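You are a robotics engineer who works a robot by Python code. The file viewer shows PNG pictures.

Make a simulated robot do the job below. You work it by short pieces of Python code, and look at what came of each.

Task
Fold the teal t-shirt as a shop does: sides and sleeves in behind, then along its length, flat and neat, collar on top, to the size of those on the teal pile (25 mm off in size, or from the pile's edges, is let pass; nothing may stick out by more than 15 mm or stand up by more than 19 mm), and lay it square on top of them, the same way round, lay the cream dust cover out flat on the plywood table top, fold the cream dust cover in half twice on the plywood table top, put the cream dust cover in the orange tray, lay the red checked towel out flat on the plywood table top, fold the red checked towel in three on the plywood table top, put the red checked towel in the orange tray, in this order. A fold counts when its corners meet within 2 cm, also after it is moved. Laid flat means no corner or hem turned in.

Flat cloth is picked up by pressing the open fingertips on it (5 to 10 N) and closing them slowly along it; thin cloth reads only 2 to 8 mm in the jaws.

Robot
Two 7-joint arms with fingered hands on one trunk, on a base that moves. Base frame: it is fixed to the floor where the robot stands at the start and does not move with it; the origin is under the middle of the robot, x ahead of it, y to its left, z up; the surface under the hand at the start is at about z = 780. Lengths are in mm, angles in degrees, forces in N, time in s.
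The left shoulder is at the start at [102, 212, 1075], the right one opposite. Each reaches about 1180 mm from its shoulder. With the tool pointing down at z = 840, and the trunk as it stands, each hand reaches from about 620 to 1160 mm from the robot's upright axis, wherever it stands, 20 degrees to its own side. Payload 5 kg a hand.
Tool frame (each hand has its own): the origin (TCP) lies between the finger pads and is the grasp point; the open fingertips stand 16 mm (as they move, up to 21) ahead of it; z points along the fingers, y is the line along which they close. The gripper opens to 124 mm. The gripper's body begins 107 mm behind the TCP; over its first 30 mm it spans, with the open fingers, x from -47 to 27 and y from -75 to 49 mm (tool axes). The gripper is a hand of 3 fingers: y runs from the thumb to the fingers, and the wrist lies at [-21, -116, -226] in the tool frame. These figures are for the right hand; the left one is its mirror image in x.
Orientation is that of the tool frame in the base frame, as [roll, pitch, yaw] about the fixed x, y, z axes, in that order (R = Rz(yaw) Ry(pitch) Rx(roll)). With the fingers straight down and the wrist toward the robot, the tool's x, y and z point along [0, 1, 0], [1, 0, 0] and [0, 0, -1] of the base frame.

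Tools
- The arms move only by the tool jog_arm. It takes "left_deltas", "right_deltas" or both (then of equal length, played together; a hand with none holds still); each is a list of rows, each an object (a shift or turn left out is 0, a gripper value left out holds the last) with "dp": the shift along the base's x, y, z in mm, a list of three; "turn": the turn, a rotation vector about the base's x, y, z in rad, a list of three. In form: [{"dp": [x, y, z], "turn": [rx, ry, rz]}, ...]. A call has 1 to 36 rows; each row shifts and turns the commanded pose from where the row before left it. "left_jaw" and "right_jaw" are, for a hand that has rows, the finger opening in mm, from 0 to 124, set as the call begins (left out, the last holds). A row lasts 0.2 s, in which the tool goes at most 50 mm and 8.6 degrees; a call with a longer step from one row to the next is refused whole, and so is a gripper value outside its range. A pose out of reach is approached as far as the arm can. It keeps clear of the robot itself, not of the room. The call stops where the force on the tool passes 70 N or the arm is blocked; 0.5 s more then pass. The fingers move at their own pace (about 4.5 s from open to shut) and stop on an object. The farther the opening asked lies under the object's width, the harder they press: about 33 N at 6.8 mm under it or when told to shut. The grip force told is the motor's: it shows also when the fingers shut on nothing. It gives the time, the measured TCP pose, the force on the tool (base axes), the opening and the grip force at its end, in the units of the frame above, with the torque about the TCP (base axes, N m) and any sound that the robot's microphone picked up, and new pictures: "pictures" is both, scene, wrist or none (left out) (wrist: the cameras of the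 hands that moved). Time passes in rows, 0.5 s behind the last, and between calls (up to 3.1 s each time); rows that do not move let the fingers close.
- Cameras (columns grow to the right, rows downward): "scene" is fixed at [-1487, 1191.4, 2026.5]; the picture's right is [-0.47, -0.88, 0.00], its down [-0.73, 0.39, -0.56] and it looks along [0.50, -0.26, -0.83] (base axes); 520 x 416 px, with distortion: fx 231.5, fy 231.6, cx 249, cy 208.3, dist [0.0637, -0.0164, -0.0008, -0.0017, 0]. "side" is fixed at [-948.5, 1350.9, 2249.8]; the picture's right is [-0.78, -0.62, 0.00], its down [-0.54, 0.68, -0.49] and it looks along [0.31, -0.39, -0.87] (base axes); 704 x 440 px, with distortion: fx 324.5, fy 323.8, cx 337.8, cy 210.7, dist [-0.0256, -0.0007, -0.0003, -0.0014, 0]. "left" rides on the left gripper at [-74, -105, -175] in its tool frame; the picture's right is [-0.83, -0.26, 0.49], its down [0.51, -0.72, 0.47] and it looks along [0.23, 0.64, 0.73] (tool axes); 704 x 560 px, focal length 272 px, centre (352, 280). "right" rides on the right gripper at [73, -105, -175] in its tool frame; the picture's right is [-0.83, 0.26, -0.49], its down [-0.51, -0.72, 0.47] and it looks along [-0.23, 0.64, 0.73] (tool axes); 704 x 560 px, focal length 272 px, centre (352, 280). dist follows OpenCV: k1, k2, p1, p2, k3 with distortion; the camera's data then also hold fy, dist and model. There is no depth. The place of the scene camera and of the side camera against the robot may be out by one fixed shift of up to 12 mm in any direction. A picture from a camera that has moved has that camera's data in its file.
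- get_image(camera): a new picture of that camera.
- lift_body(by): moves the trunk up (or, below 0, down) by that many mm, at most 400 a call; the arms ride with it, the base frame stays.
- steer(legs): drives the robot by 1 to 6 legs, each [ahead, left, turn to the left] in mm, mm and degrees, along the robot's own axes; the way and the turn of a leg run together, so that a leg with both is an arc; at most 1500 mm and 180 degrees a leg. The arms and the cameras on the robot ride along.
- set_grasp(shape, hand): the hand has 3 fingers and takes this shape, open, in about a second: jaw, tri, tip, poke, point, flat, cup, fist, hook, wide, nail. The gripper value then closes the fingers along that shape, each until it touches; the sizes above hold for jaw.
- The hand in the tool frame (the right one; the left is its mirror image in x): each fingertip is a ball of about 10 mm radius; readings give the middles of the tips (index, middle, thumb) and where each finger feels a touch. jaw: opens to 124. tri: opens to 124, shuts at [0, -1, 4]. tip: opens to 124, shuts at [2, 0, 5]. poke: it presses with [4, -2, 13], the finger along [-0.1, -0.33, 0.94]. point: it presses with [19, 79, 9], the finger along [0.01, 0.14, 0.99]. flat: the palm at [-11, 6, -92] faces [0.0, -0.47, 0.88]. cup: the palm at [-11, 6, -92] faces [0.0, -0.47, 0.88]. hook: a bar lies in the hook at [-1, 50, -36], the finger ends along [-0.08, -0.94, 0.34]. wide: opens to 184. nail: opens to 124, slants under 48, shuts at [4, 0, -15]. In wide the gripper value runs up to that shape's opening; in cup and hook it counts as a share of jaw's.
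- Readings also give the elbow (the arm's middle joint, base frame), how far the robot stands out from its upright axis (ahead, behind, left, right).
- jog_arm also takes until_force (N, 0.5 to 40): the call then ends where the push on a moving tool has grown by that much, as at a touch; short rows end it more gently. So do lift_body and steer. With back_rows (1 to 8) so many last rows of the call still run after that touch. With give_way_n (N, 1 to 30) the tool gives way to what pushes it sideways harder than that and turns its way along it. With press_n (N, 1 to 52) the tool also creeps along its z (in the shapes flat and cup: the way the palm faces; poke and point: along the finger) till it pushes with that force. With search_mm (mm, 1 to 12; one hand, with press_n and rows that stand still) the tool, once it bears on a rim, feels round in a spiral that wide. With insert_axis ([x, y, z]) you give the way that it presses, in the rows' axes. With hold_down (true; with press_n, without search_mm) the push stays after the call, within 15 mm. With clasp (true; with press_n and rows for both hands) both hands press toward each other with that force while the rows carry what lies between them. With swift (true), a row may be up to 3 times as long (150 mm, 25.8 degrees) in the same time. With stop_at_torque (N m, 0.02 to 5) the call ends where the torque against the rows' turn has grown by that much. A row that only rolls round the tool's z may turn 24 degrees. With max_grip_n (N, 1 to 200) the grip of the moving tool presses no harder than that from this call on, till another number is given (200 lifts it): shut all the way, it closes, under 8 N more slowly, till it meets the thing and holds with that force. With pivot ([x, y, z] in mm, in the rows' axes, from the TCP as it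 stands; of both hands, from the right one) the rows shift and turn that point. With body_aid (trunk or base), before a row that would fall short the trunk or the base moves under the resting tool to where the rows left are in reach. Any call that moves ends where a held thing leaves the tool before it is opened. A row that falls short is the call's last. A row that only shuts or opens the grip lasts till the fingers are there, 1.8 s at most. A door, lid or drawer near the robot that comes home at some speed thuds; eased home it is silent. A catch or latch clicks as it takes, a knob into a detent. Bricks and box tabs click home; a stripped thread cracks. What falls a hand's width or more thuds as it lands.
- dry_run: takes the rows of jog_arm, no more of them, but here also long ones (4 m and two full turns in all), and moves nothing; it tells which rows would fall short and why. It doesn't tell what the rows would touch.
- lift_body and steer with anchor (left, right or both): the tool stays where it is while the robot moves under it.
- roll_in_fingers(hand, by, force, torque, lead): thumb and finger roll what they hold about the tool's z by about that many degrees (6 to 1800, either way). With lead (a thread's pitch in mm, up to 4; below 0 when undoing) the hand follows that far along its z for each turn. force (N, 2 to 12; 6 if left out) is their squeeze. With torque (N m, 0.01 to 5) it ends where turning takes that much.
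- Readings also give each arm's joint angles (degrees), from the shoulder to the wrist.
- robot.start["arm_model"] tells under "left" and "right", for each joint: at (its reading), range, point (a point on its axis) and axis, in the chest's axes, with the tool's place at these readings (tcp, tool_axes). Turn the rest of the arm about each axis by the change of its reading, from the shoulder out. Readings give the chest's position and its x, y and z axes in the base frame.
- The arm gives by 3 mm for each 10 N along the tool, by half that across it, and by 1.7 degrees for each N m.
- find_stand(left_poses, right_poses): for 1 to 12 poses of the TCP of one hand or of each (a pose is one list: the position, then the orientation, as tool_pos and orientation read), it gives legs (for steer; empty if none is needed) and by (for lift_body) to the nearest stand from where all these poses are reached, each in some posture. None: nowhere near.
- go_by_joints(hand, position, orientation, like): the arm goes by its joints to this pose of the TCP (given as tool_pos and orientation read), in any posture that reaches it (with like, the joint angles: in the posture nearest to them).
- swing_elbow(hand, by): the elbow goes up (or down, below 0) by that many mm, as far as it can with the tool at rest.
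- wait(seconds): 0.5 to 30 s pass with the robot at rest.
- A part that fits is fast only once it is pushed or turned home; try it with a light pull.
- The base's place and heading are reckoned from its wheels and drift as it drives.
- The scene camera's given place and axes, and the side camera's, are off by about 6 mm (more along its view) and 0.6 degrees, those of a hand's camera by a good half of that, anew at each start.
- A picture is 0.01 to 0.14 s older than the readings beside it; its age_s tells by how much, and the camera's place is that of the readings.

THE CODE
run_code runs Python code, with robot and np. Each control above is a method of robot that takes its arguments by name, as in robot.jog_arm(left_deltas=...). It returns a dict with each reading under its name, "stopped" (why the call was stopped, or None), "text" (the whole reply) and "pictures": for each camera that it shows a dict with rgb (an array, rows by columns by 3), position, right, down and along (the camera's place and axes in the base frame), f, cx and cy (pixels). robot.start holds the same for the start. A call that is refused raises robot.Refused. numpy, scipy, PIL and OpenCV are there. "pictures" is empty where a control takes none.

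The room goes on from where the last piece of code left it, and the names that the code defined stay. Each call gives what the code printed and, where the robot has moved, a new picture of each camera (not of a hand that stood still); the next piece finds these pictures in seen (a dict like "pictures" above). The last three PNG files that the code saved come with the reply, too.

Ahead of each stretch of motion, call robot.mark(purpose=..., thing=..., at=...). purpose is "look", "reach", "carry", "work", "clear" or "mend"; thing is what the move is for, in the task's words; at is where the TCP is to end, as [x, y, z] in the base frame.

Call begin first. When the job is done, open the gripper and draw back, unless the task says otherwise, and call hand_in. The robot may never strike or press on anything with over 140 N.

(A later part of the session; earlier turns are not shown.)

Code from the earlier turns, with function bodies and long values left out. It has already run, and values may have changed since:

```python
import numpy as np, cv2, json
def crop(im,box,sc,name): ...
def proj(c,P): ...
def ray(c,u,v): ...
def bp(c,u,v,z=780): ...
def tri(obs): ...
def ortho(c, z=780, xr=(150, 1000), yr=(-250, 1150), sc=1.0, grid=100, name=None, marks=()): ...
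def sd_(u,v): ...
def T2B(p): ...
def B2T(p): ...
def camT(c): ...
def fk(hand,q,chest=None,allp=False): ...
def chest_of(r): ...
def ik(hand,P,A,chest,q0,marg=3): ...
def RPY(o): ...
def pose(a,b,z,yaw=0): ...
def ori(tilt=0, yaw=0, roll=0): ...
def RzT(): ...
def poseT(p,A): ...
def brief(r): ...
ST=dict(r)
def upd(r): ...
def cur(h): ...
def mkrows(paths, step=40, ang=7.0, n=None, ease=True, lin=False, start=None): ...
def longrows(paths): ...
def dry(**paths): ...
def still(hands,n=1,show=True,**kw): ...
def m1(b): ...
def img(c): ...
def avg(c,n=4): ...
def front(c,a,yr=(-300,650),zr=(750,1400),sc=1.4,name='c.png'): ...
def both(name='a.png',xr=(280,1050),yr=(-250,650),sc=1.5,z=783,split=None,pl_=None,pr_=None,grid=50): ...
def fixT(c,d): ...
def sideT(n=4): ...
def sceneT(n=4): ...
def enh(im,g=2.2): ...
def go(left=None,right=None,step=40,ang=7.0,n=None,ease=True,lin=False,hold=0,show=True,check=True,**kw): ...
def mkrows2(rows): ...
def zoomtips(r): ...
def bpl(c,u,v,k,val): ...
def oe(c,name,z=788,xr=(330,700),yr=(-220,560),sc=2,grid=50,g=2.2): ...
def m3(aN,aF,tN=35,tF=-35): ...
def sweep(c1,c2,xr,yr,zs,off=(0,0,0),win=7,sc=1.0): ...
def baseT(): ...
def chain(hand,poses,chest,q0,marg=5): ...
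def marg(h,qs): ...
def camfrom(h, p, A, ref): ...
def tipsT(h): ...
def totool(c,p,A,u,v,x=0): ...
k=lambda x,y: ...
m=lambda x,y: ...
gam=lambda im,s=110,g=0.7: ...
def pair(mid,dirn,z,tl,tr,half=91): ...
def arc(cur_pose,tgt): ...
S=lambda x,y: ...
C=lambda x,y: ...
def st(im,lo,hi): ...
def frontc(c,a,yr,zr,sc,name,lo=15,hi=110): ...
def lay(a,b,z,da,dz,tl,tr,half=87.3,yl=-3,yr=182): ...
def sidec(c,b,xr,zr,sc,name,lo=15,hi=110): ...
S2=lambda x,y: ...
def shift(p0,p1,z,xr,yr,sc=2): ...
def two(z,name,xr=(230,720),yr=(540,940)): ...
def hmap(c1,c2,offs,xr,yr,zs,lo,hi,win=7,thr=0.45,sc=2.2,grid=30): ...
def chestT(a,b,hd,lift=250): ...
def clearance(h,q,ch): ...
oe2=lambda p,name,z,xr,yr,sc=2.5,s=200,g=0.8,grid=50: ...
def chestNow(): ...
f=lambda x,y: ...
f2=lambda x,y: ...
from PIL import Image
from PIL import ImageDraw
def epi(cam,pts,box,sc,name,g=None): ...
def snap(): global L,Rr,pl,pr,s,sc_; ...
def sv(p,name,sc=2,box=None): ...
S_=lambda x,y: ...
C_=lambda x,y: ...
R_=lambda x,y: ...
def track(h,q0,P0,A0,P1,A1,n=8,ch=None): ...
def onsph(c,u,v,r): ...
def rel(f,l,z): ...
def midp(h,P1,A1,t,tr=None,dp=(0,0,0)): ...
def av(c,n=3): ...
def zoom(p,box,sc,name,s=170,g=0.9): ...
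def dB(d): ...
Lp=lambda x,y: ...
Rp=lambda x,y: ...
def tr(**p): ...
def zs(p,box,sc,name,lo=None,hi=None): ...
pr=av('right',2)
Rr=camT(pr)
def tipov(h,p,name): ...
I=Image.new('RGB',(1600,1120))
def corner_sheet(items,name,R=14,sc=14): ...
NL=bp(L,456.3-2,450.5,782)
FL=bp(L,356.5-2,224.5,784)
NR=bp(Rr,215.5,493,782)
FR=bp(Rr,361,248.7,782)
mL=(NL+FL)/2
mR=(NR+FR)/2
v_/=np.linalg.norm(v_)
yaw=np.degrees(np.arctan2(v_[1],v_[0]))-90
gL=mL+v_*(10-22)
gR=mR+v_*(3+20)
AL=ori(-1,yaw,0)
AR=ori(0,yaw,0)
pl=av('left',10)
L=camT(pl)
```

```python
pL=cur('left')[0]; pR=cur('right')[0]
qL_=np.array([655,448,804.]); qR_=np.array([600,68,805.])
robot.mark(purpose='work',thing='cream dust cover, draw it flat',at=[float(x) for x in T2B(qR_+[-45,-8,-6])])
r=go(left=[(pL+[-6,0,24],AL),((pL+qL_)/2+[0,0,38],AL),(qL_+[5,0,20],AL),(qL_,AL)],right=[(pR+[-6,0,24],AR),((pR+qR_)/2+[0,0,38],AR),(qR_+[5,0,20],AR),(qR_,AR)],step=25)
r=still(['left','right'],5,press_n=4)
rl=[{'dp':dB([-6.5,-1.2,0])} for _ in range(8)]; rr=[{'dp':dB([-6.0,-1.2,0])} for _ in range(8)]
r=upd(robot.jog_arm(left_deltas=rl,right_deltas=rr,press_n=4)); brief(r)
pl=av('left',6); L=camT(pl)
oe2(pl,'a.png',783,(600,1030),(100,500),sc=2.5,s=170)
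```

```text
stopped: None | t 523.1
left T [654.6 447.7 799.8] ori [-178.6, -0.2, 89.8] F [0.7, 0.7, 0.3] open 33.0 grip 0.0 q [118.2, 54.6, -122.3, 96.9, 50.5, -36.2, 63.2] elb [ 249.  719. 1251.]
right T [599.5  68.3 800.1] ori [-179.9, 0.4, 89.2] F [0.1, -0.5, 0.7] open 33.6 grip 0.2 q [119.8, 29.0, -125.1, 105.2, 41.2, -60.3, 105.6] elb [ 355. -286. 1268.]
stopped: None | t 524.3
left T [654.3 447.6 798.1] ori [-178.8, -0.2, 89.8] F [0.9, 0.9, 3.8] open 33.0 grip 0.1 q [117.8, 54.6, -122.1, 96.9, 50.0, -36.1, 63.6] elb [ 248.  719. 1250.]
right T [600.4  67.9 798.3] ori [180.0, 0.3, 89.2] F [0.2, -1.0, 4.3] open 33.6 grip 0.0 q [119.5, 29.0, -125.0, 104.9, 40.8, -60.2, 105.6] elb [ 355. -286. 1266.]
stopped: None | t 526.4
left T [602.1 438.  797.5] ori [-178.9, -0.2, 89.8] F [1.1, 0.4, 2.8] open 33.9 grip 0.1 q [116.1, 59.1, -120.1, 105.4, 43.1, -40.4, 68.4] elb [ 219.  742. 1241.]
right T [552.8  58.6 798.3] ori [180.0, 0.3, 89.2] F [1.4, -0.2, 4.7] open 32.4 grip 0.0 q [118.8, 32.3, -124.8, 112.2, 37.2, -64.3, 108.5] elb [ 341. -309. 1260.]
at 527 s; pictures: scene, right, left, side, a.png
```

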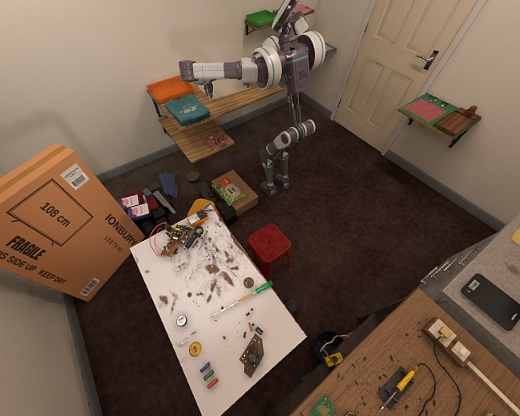

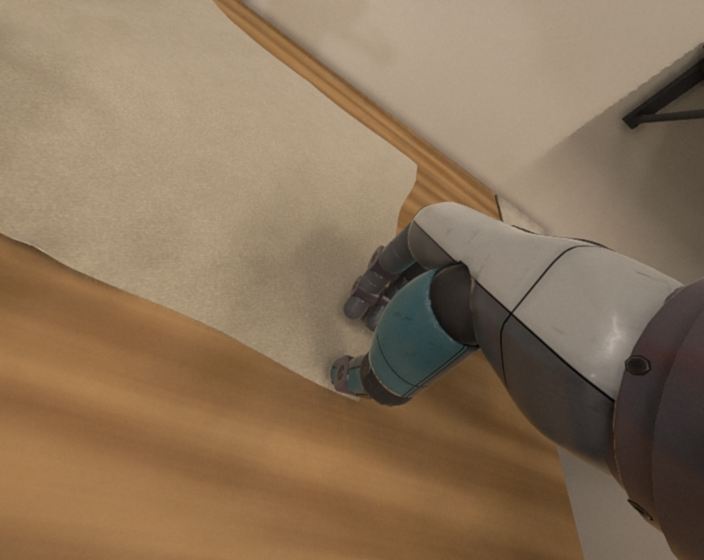

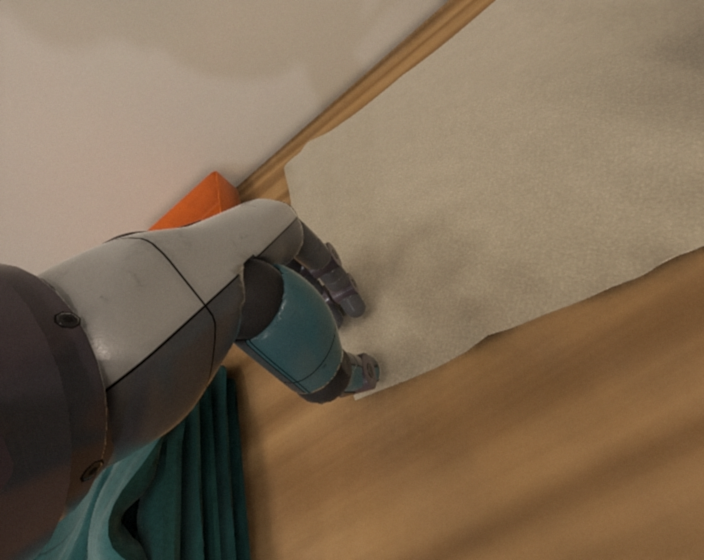

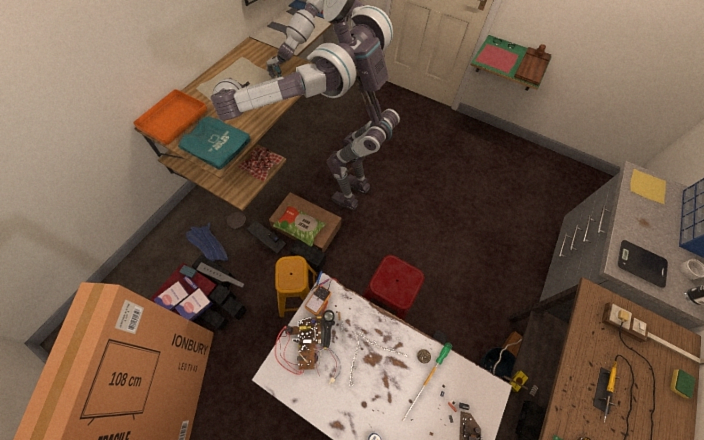

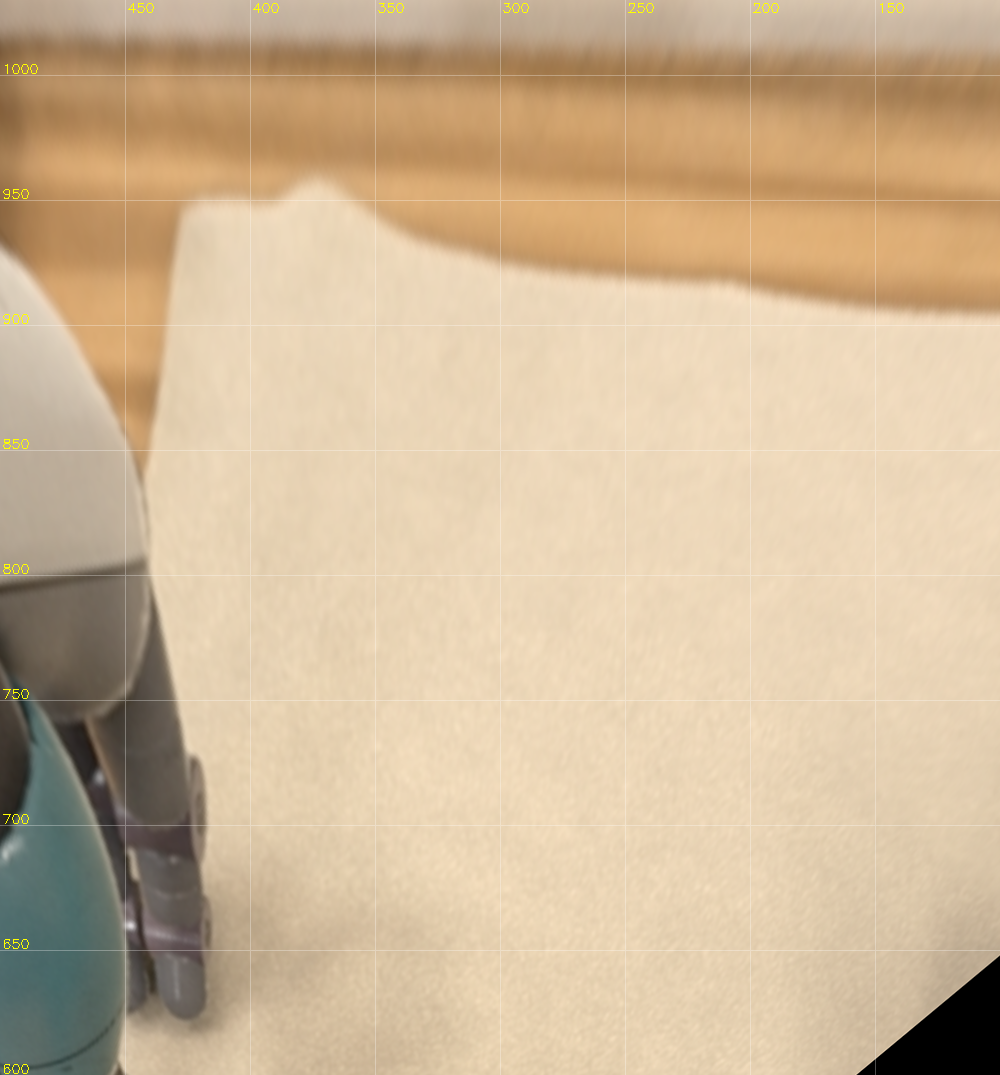

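```python
pL=cur('left')[0]; pR=cur('right')[0]
robot.mark(purpose='reach',thing='cream dust cover',at=[float(x) for x in T2B(np.array([712,38,799.]))])
r=go(left=[(pL+[3,0,30],AL),(np.array([690,440,900.]),AL)],right=[(pR+[3,0,30],AR),(np.array([640,40,900.]),AR)],step=25,hold=2)
pl=av('left',4); pr=av('right',4); L=camT(pl); Rr=camT(pr)
oe2(pl,'l.png',782,(480,1040),(-40,560),sc=1.8); oe2(pr,'r.png',782,(480,1040),(-40,560),sc=1.8)
```

```text
stopped: None | t 528.8
left T [690.7 440.1 899.3] ori [-178.9, 0.1, 89.1] F [0.5, 1.0, 0.2] open 33.3 grip 0.1 q [125.4, 54.3, -119.5, 96.0, 63.9, -40.8, 51.9] elb [ 249.  717. 1290.]
right T [639.9  39.5 897.9] ori [180.0, -0.2, 89.7] F [0.0, -0.3, 0.4] open 33.0 grip 0.1 q [127.6, 33.3, -122.2, 104.8, 51.2, -58.4, 94.6] elb [ 332. -316. 1323.]
at 529 s; pictures: scene, right, left, side, l.png, r.png
```

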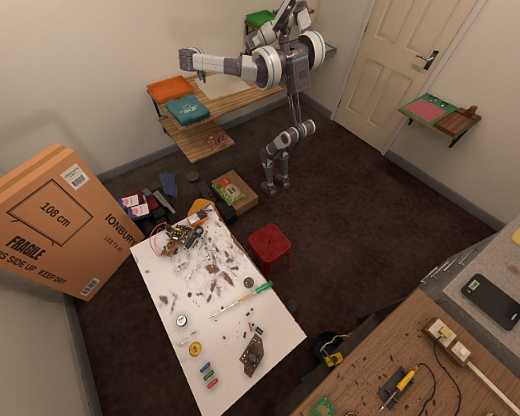

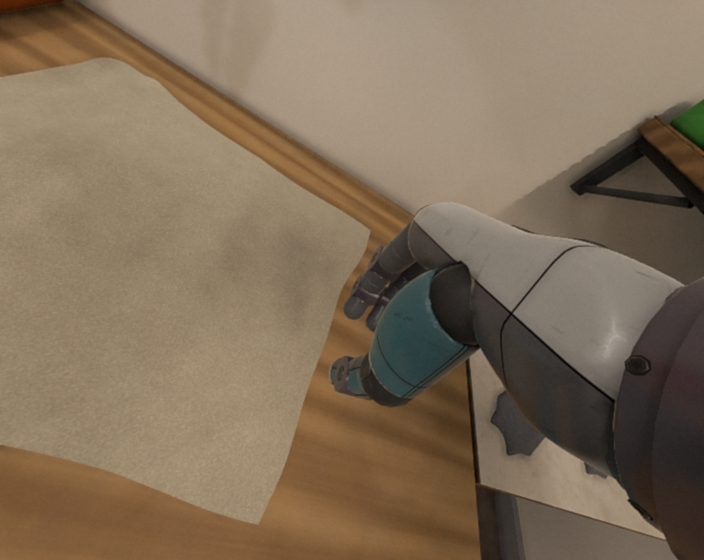

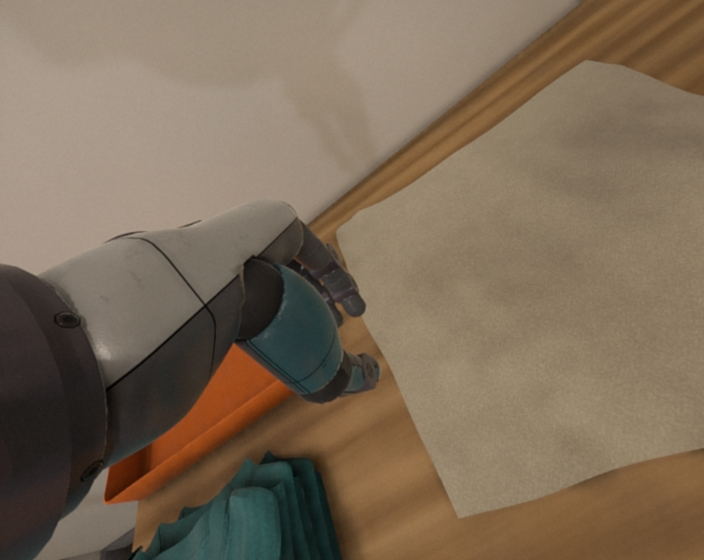

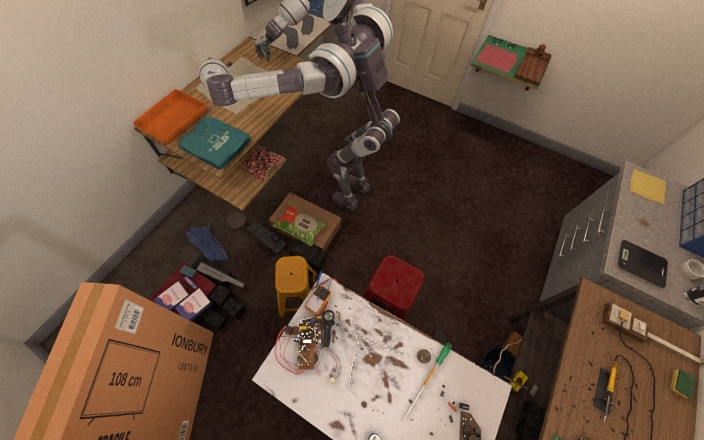

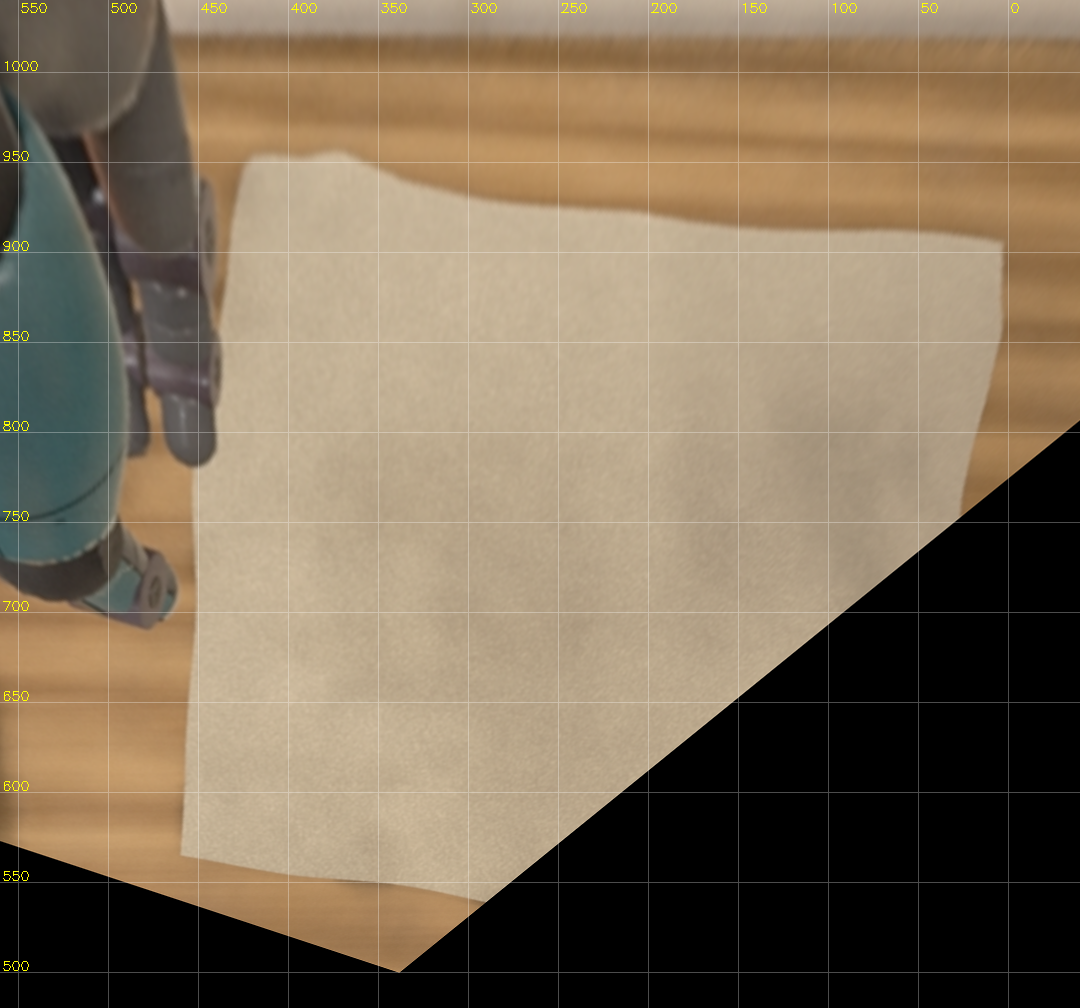

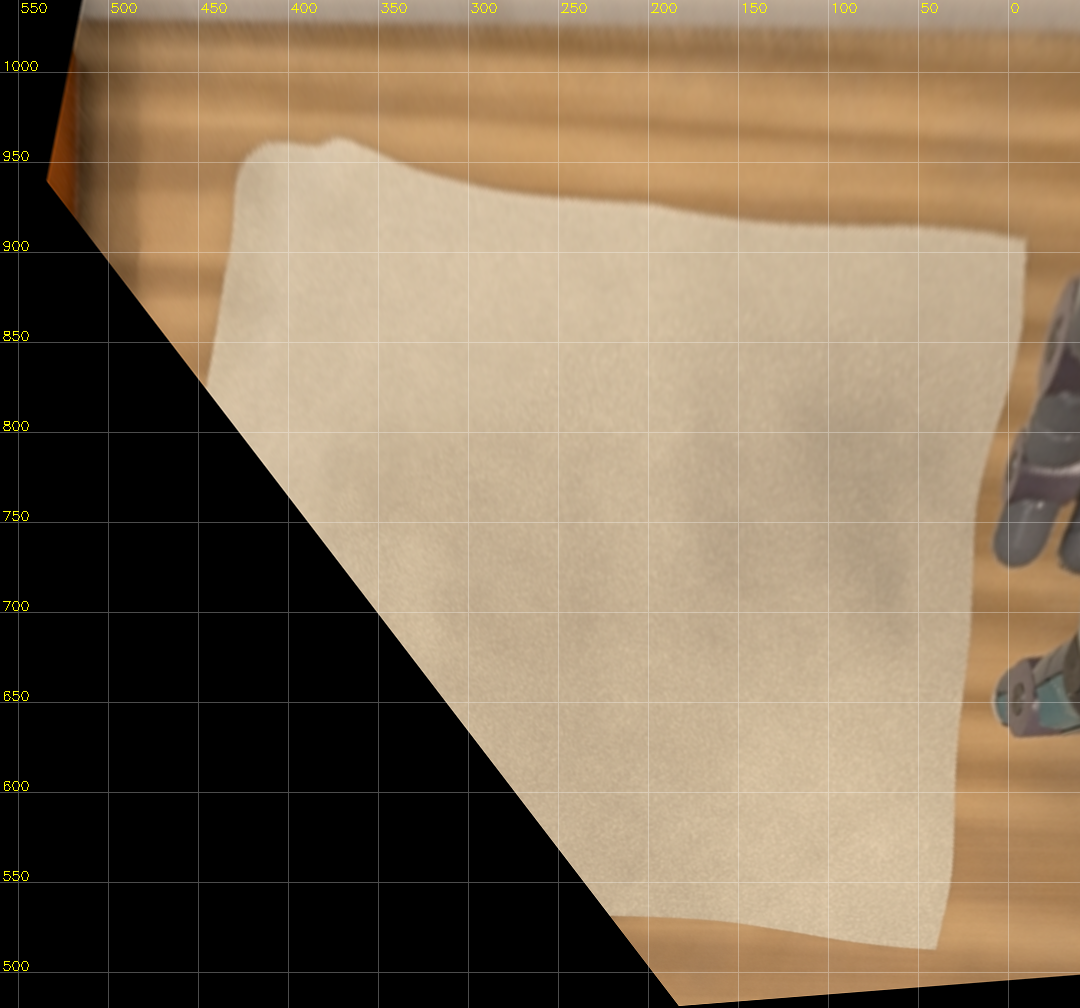

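```python
corner_sheet([(pl,458,517),(pl,337,231),(pr,259,524),(pr,370,231)],'b.png')
corner_sheet([(pl,345,228),(pr,125,72)],'a.png',R=40,sc=9)
```

```text
at 529 s; pictures: b.png, a.png
```

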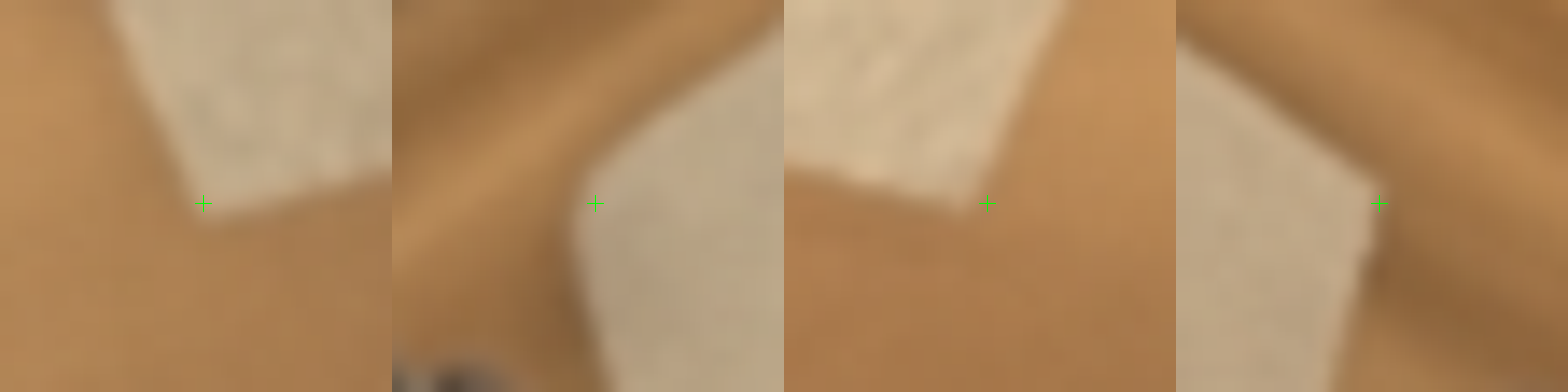

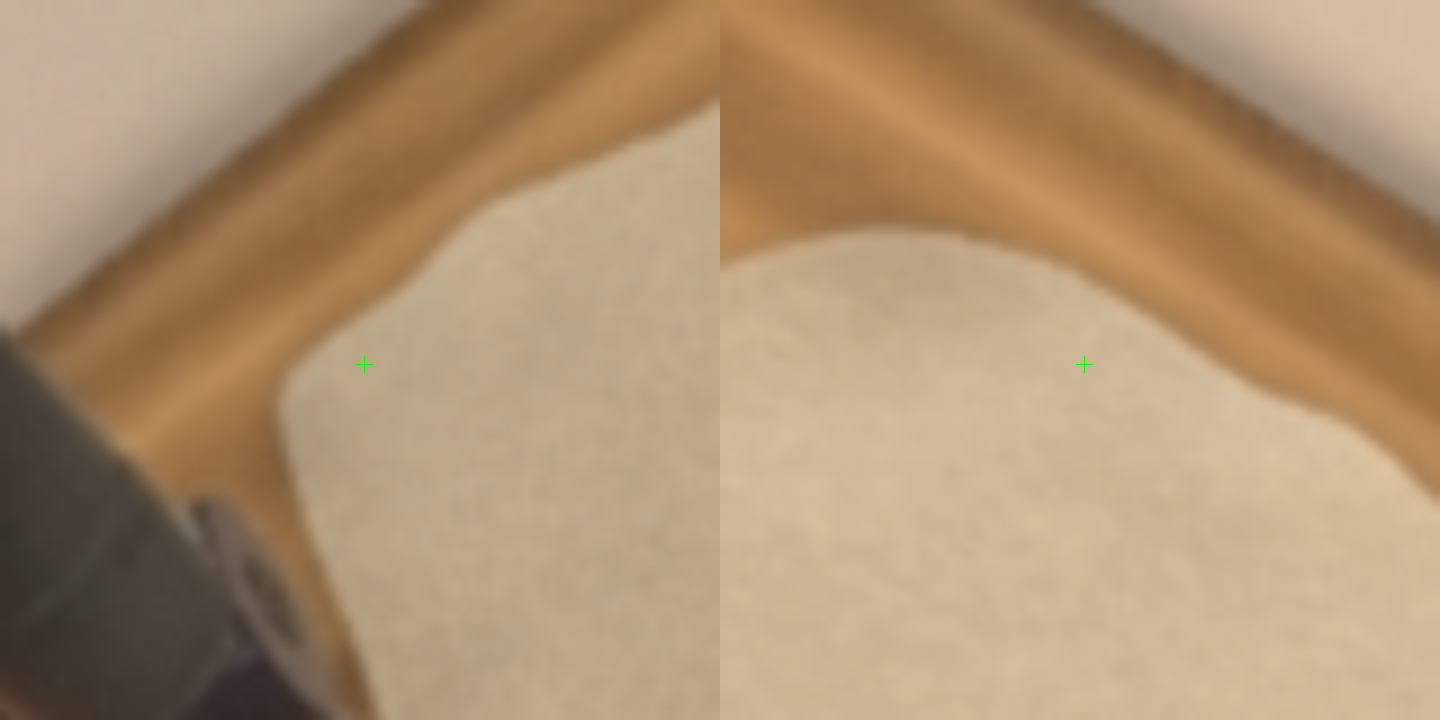

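```python
NL=bp(L,458.3-2,518.5,782); FL=bp(L,335.5-2,230,784); NR=bp(Rr,257.7,524,782); FR=bp(Rr,370,229,782)
print(NL,FL,NR,FR,np.linalg.norm(NL-FL),np.linalg.norm(NR-FR))
mL=(NL+FL)/2; mR=(NR+FR)/2; v_=(mL-mR); v_[2]=0; v_/=np.linalg.norm(v_); yaw=np.degrees(np.arctan2(v_[1],v_[0]))-90; print(mL,mR,yaw)
gL=mL+v_*(9-22); gR=mR+v_*(5+21); gL[0]+=1.0; print(gL,gR)
gL[2]=804; gR[2]=805
AL=ori(-1,yaw,0); AR=ori(0,yaw,0)
robot.mark(purpose='reach',thing='cream dust cover',at=[float(x) for x in T2B(gR)])
r=go(left=[(gL+[-8,0,35],AL),(gL,AL)],right=[(gR+[-8,0,35],AR),(gR,AR)],step=20)
r=still(['left','right'],6,press_n=7)
r=still(['left','right'],9,press_n=7,left_jaw=0,right_jaw=0)
snap(); sv(pl,'l.png',3,(250,170,600,520)); sv(pr,'r.png',3,(104,170,454,520))
```

```text
[565.13644876 461.05315259 782.        ] [953.72088035 424.38588543 784.        ] [512.63729919  40.22271093 782.        ] [908.58139025  -9.35278419 782.        ] 390.3157042160042 399.03565374813365
[759.42866456 442.71951901 783.        ] [710.60934472  15.43496337 782.        ] -6.518054434022915
[758.95295276 429.80354926 783.        ] [713.56076831  41.26690288 782.        ]
stopped: None | t 531.1
left T [758.6 429.6 804.2] ori [-178.8, 0.1, 89.6] F [0.6, 0.9, 0.3] open 33.3 grip 0.1 q [115.6, 44.3, -118.6, 78.9, 65.9, -32.9, 49.2] elb [ 309.  657. 1238.]
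right T [713.2  41.3 805. ] ori [179.9, 0.1, 89.7] F [0.2, -0.2, 0.8] open 33.0 grip 0.1 q [118.3, 26.8, -122.3, 87.8, 49.3, -50.6, 91.1] elb [ 363. -268. 1256.]
stopped: None | t 532.8
left T [758.3 429.5 797.8] ori [-179.3, 0.2, 89.6] F [1.5, 0.9, 6.4] open 33.9 grip 0.1 q [114.7, 44.2, -118.3, 78.7, 64.4, -32.3, 50.1] elb [ 309.  657. 1232.]
right T [713.2  41.7 798.9] ori [179.9, -0.1, 89.6] F [0.3, -0.7, 7.3] open 33.0 grip 0.0 q [117.5, 26.7, -122.1, 87.2, 48.8, -50.4, 91.2] elb [ 364. -268. 1250.]
stopped: None | t 537.4
left T [757.9 429.4 798.4] ori [-179.0, 0.2, 89.6] F [1.0, 1.2, 7.8] open 0.0 grip 33.3 q [114.7, 44.2, -118.1, 78.5, 65.2, -32.6, 49.4] elb [ 310.  656. 1232.]
right T [712.4  42.1 798. ] ori [179.9, -0.1, 89.7] F [-0.9, -0.1, 6.4] open 0.0 grip 33.3 q [117.4, 26.7, -122.0, 87.1, 48.8, -50.4, 91.1] elb [ 364. -267. 1249.]
at 537 s; pictures: scene, right, left, side, l.png, r.png
```

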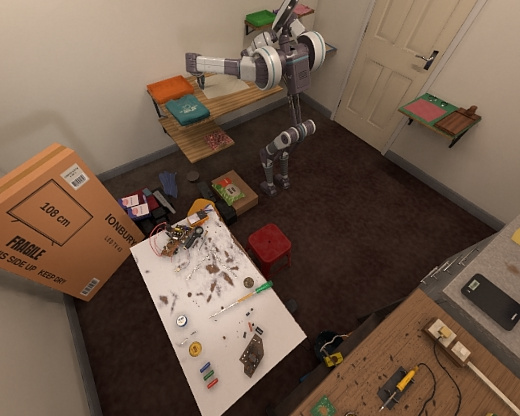

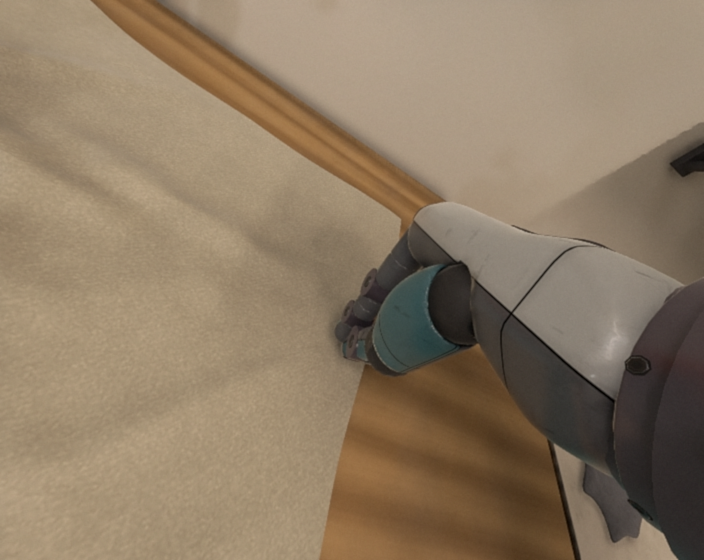

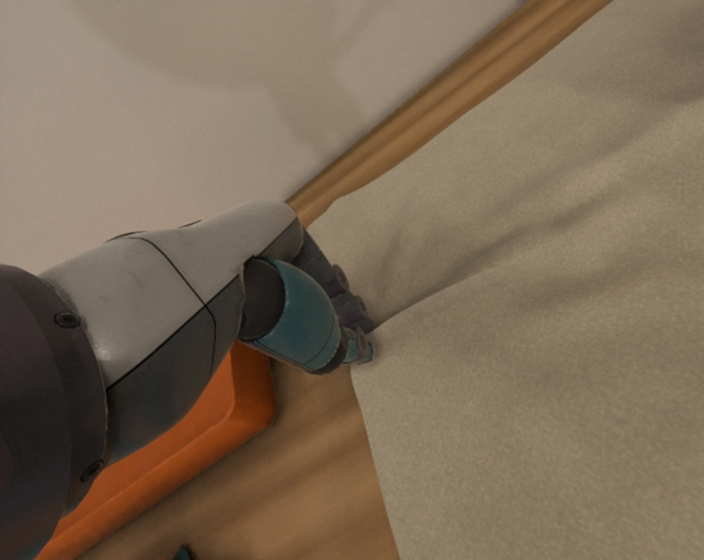

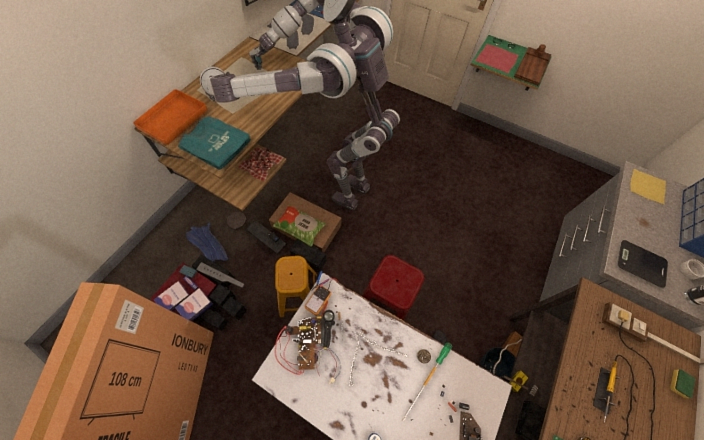

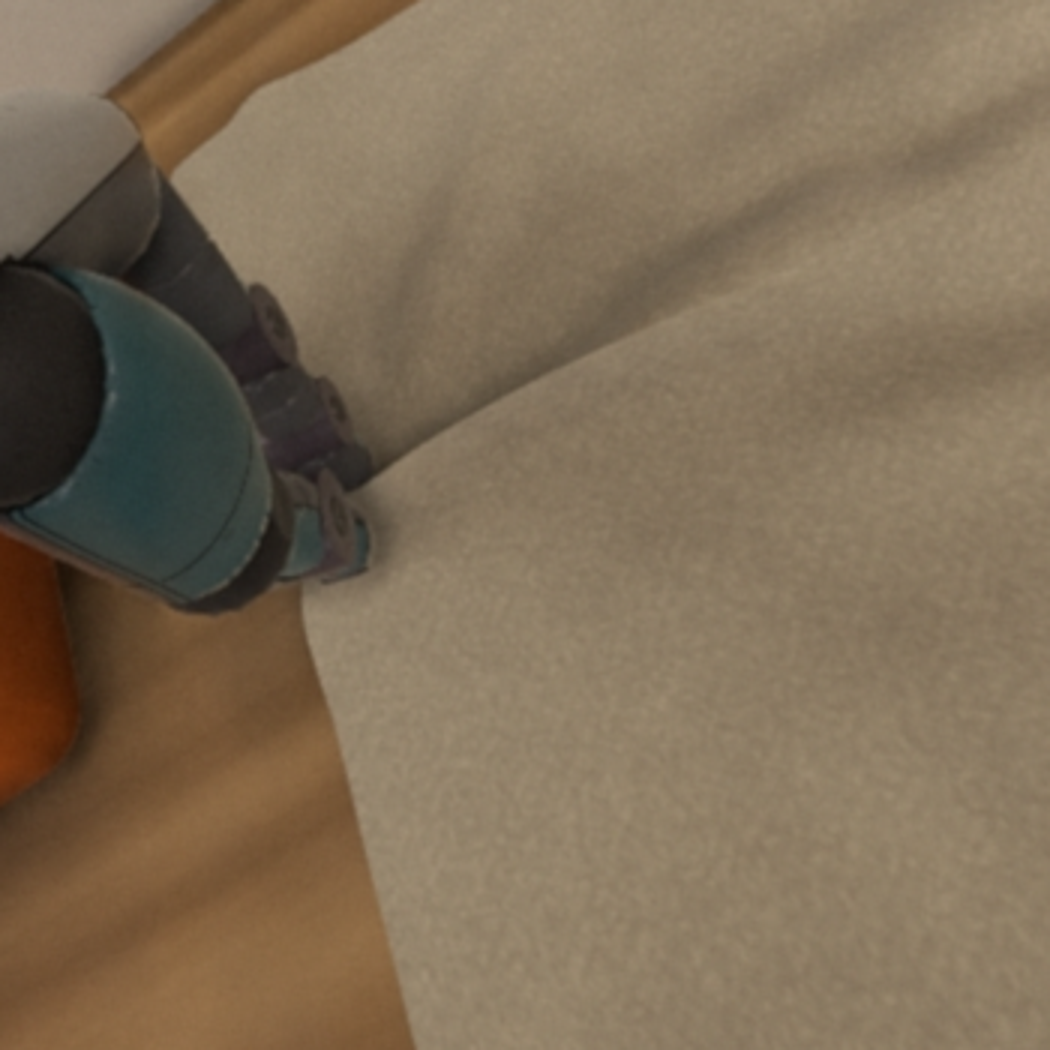

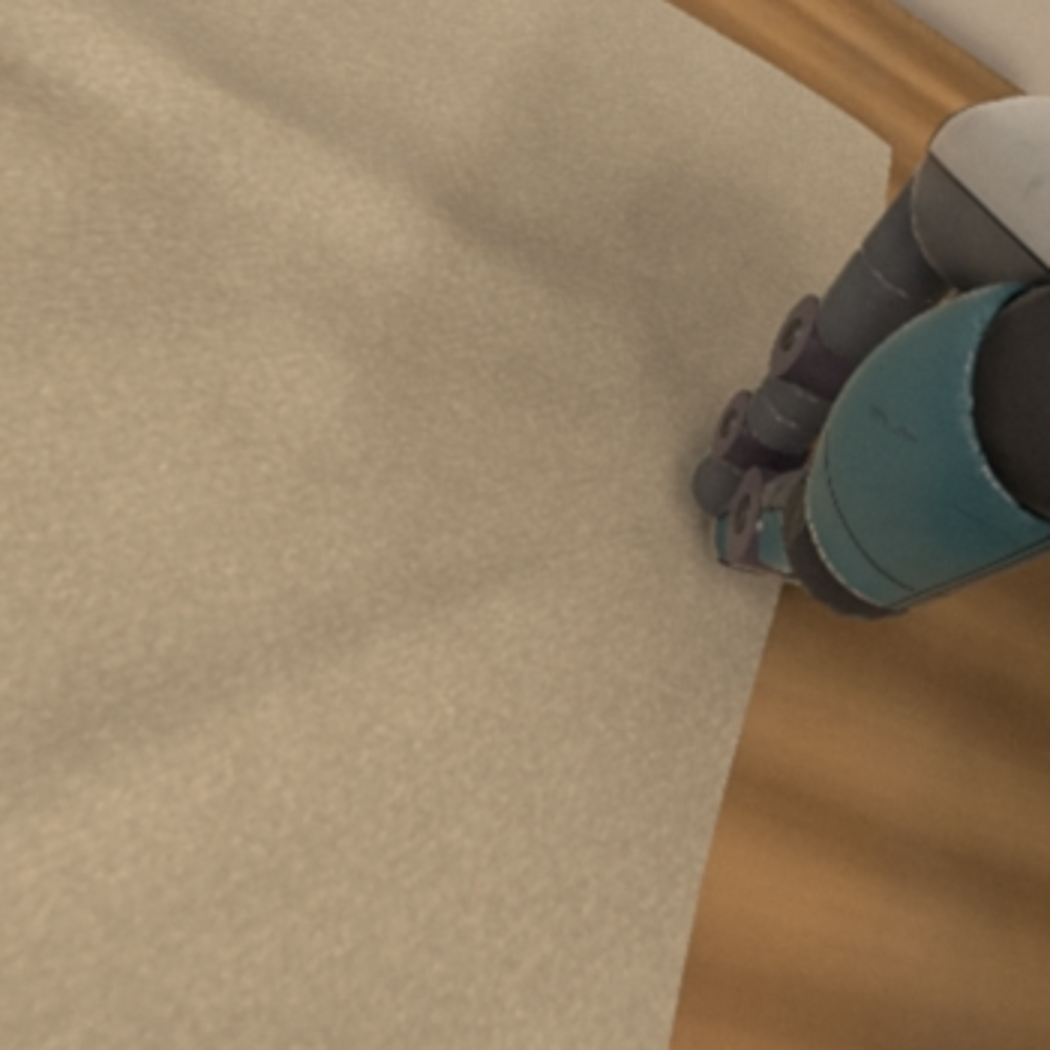

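```python
pL=cur('left')[0]; pR=cur('right')[0]
robot.mark(purpose='work',thing='cream dust cover, first fold',at=[float(x) for x in T2B(pR+[0,0,235])])
r=go(left=[(pL+[0,0,26],AL)],right=[(pR+[0,0,26],AR)],step=8)
snap(); sv(pl,'l.png',3,(250,170,600,520)); sv(pr,'r.png',3,(104,170,454,520))
```

```text
stopped: None | t 539.1
left T [758.4 430.4 820.3] ori [-179.0, -0.1, 90.0] F [0.1, 0.8, 0.1] open 0.0 grip 32.7 q [116.2, 45.2, -117.3, 80.2, 65.4, -34.8, 49.1] elb [ 305.  663. 1242.]
right T [713.2  41.8 820.9] ori [179.9, 0.1, 89.7] F [0.2, -0.3, 0.4] open 0.0 grip 3.3 q [118.9, 27.6, -121.0, 88.7, 50.1, -51.9, 89.8] elb [ 360. -274. 1261.]
at 540 s; pictures: scene, right, left, side, l.png, r.png
```

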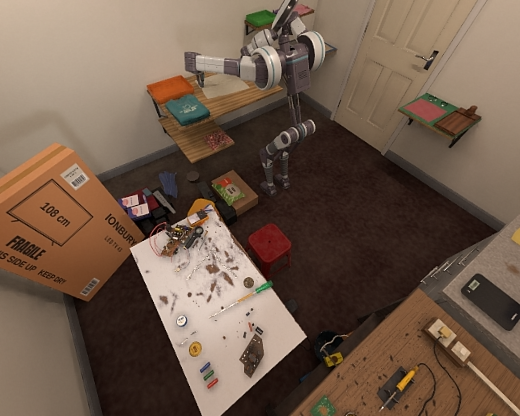

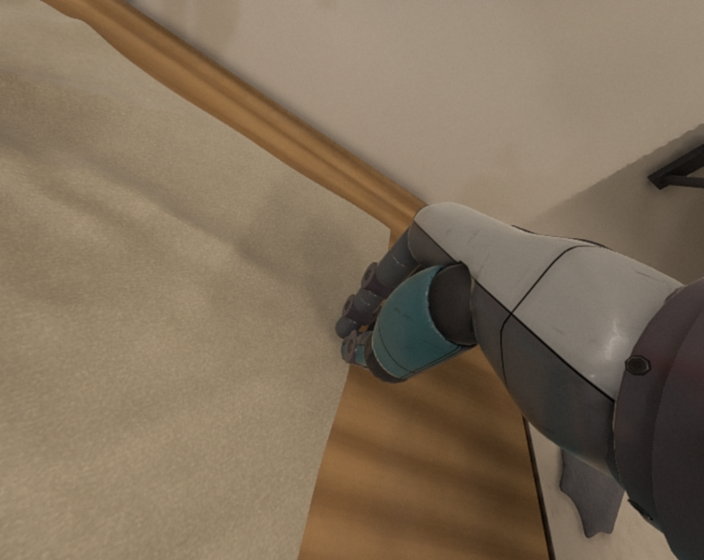

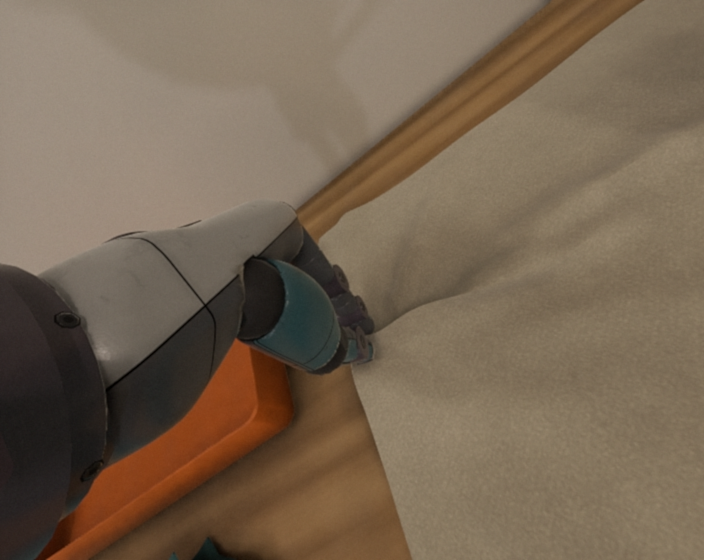

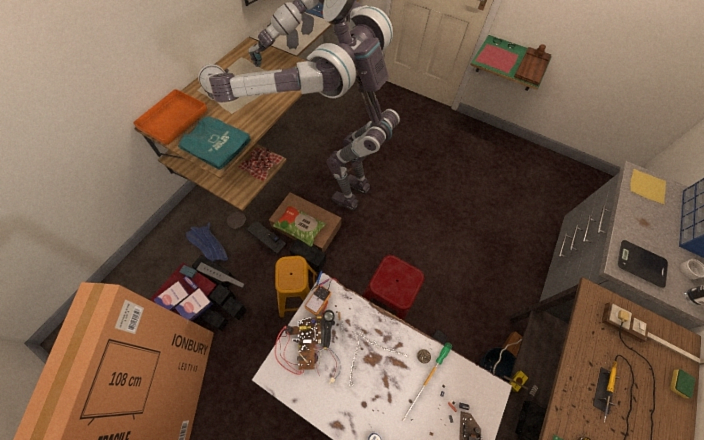

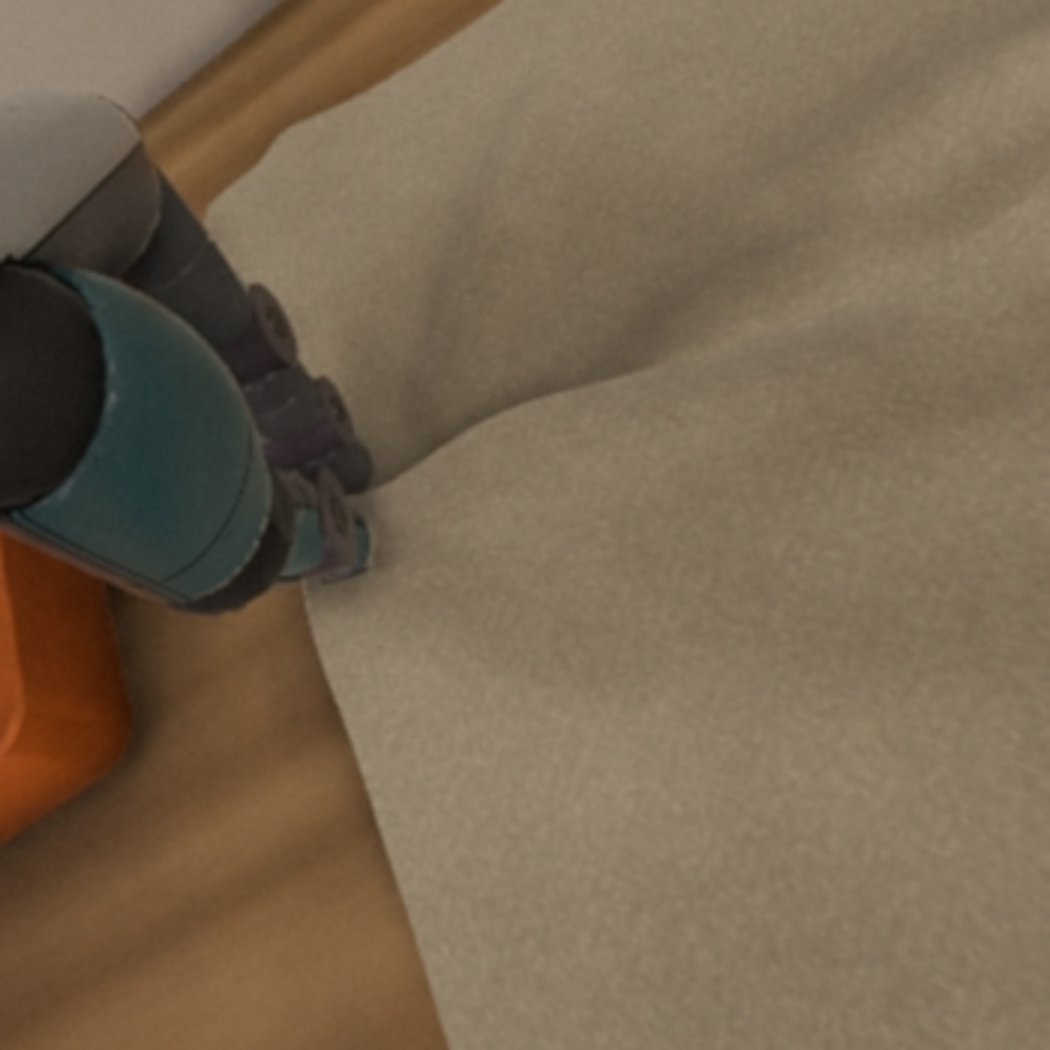

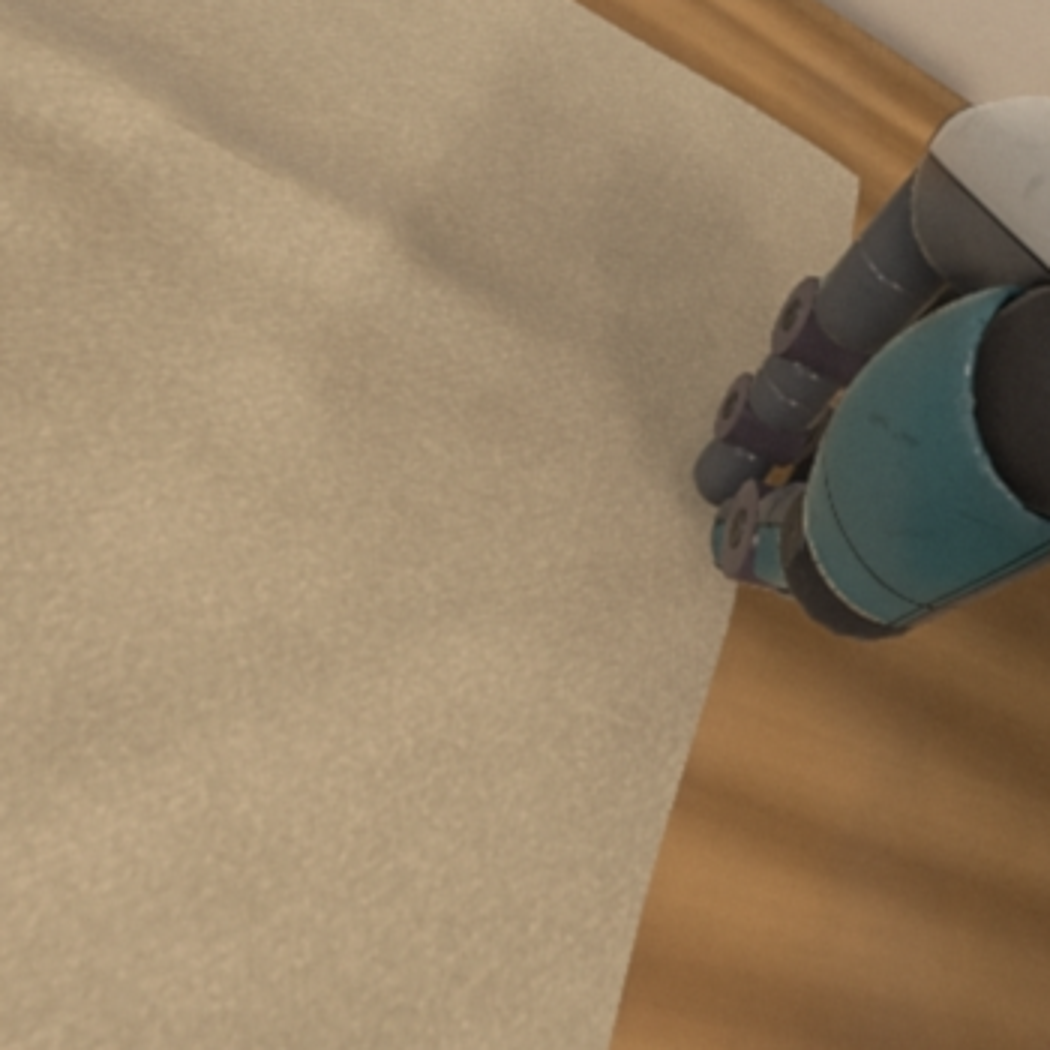

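```python
print(bp(Rr,389.5,228,782), bp(Rr,104+610/3,170+1045/3,782), bp(Rr,104+735/3,170+590/3,782))
robot.mark(purpose='mend',thing='cream dust cover, pinch again',at=[float(x) for x in T2B(np.array([713,43,799.]))])
r=go(right=[(np.array([713.5,43,816.]),AR),(np.array([713.5,43,805.]),AR)],n=12,right_jaw=62)
r=still(['right'],6,press_n=9)
print(tipsT('right'), ST.get('right_touch'))
r=still(['right'],13,press_n=9,right_jaw=0)
snap(); sv(pr,'r.png',3,(104,170,454,520))
```

```text
[ 9.07611401e+02 -5.06726398e-01  7.82000000e+02] [599.95108528  34.17316932 782.        ] [703.53834844  23.66806895 782.        ]
stopped: None | t 543.0
left T [758.5 430.1 819.9] ori [-179.0, -0.1, 89.9] F [0.3, 0.4, 0.2] open 0.0 grip 33.3 q [116.2, 45.2, -117.3, 80.2, 65.4, -34.8, 49.1] elb [ 304.  663. 1241.]
right T [714.   42.3 804.3] ori [180.0, 0.1, 89.7] F [0.3, -0.3, 0.6] open 62.1 grip 0.1 q [117.9, 26.9, -121.7, 87.7, 49.2, -51.0, 90.7] elb [ 363. -269. 1253.]
stopped: None | t 544.5
left T [757.7 430.4 820.4] ori [-179.0, -0.1, 89.9] F [0.5, 0.0, 0.2] open 0.0 grip 33.1 q [116.2, 45.2, -117.3, 80.2, 65.4, -34.8, 49.1] elb [ 304.  663. 1241.]
right T [714.3  42.2 798.1] ori [179.9, 0.0, 89.7] F [-1.0, -1.6, 9.6] open 62.1 grip 0.2 q [117.1, 26.8, -121.5, 87.0, 48.7, -50.8, 90.7] elb [ 364. -267. 1247.]
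[[754.6  45.5 792.9]
 [752.7  21.5 793.8]
 [672.3  46.  794.7]] [[14.0, 27.8, 17.3], None, [5.1, -32.0, 15.8]]
stopped: None | t 550.1
left T [758.  430.2 820.4] ori [-179.0, -0.1, 89.9] F [0.0, 0.6, 0.1] open 0.0 grip 33.1 q [116.2, 45.2, -117.2, 80.2, 65.4, -34.8, 49.1] elb [ 304.  663. 1241.]
right T [713.8  44.2 798.4] ori [-179.9, -0.2, 89.7] F [0.4, 1.7, 8.3] open 0.0 grip 32.9 q [117.0, 26.8, -121.2, 87.1, 48.9, -50.8, 90.5] elb [ 363. -267. 1246.]
at 550 s; pictures: scene, right, side, r.png
```

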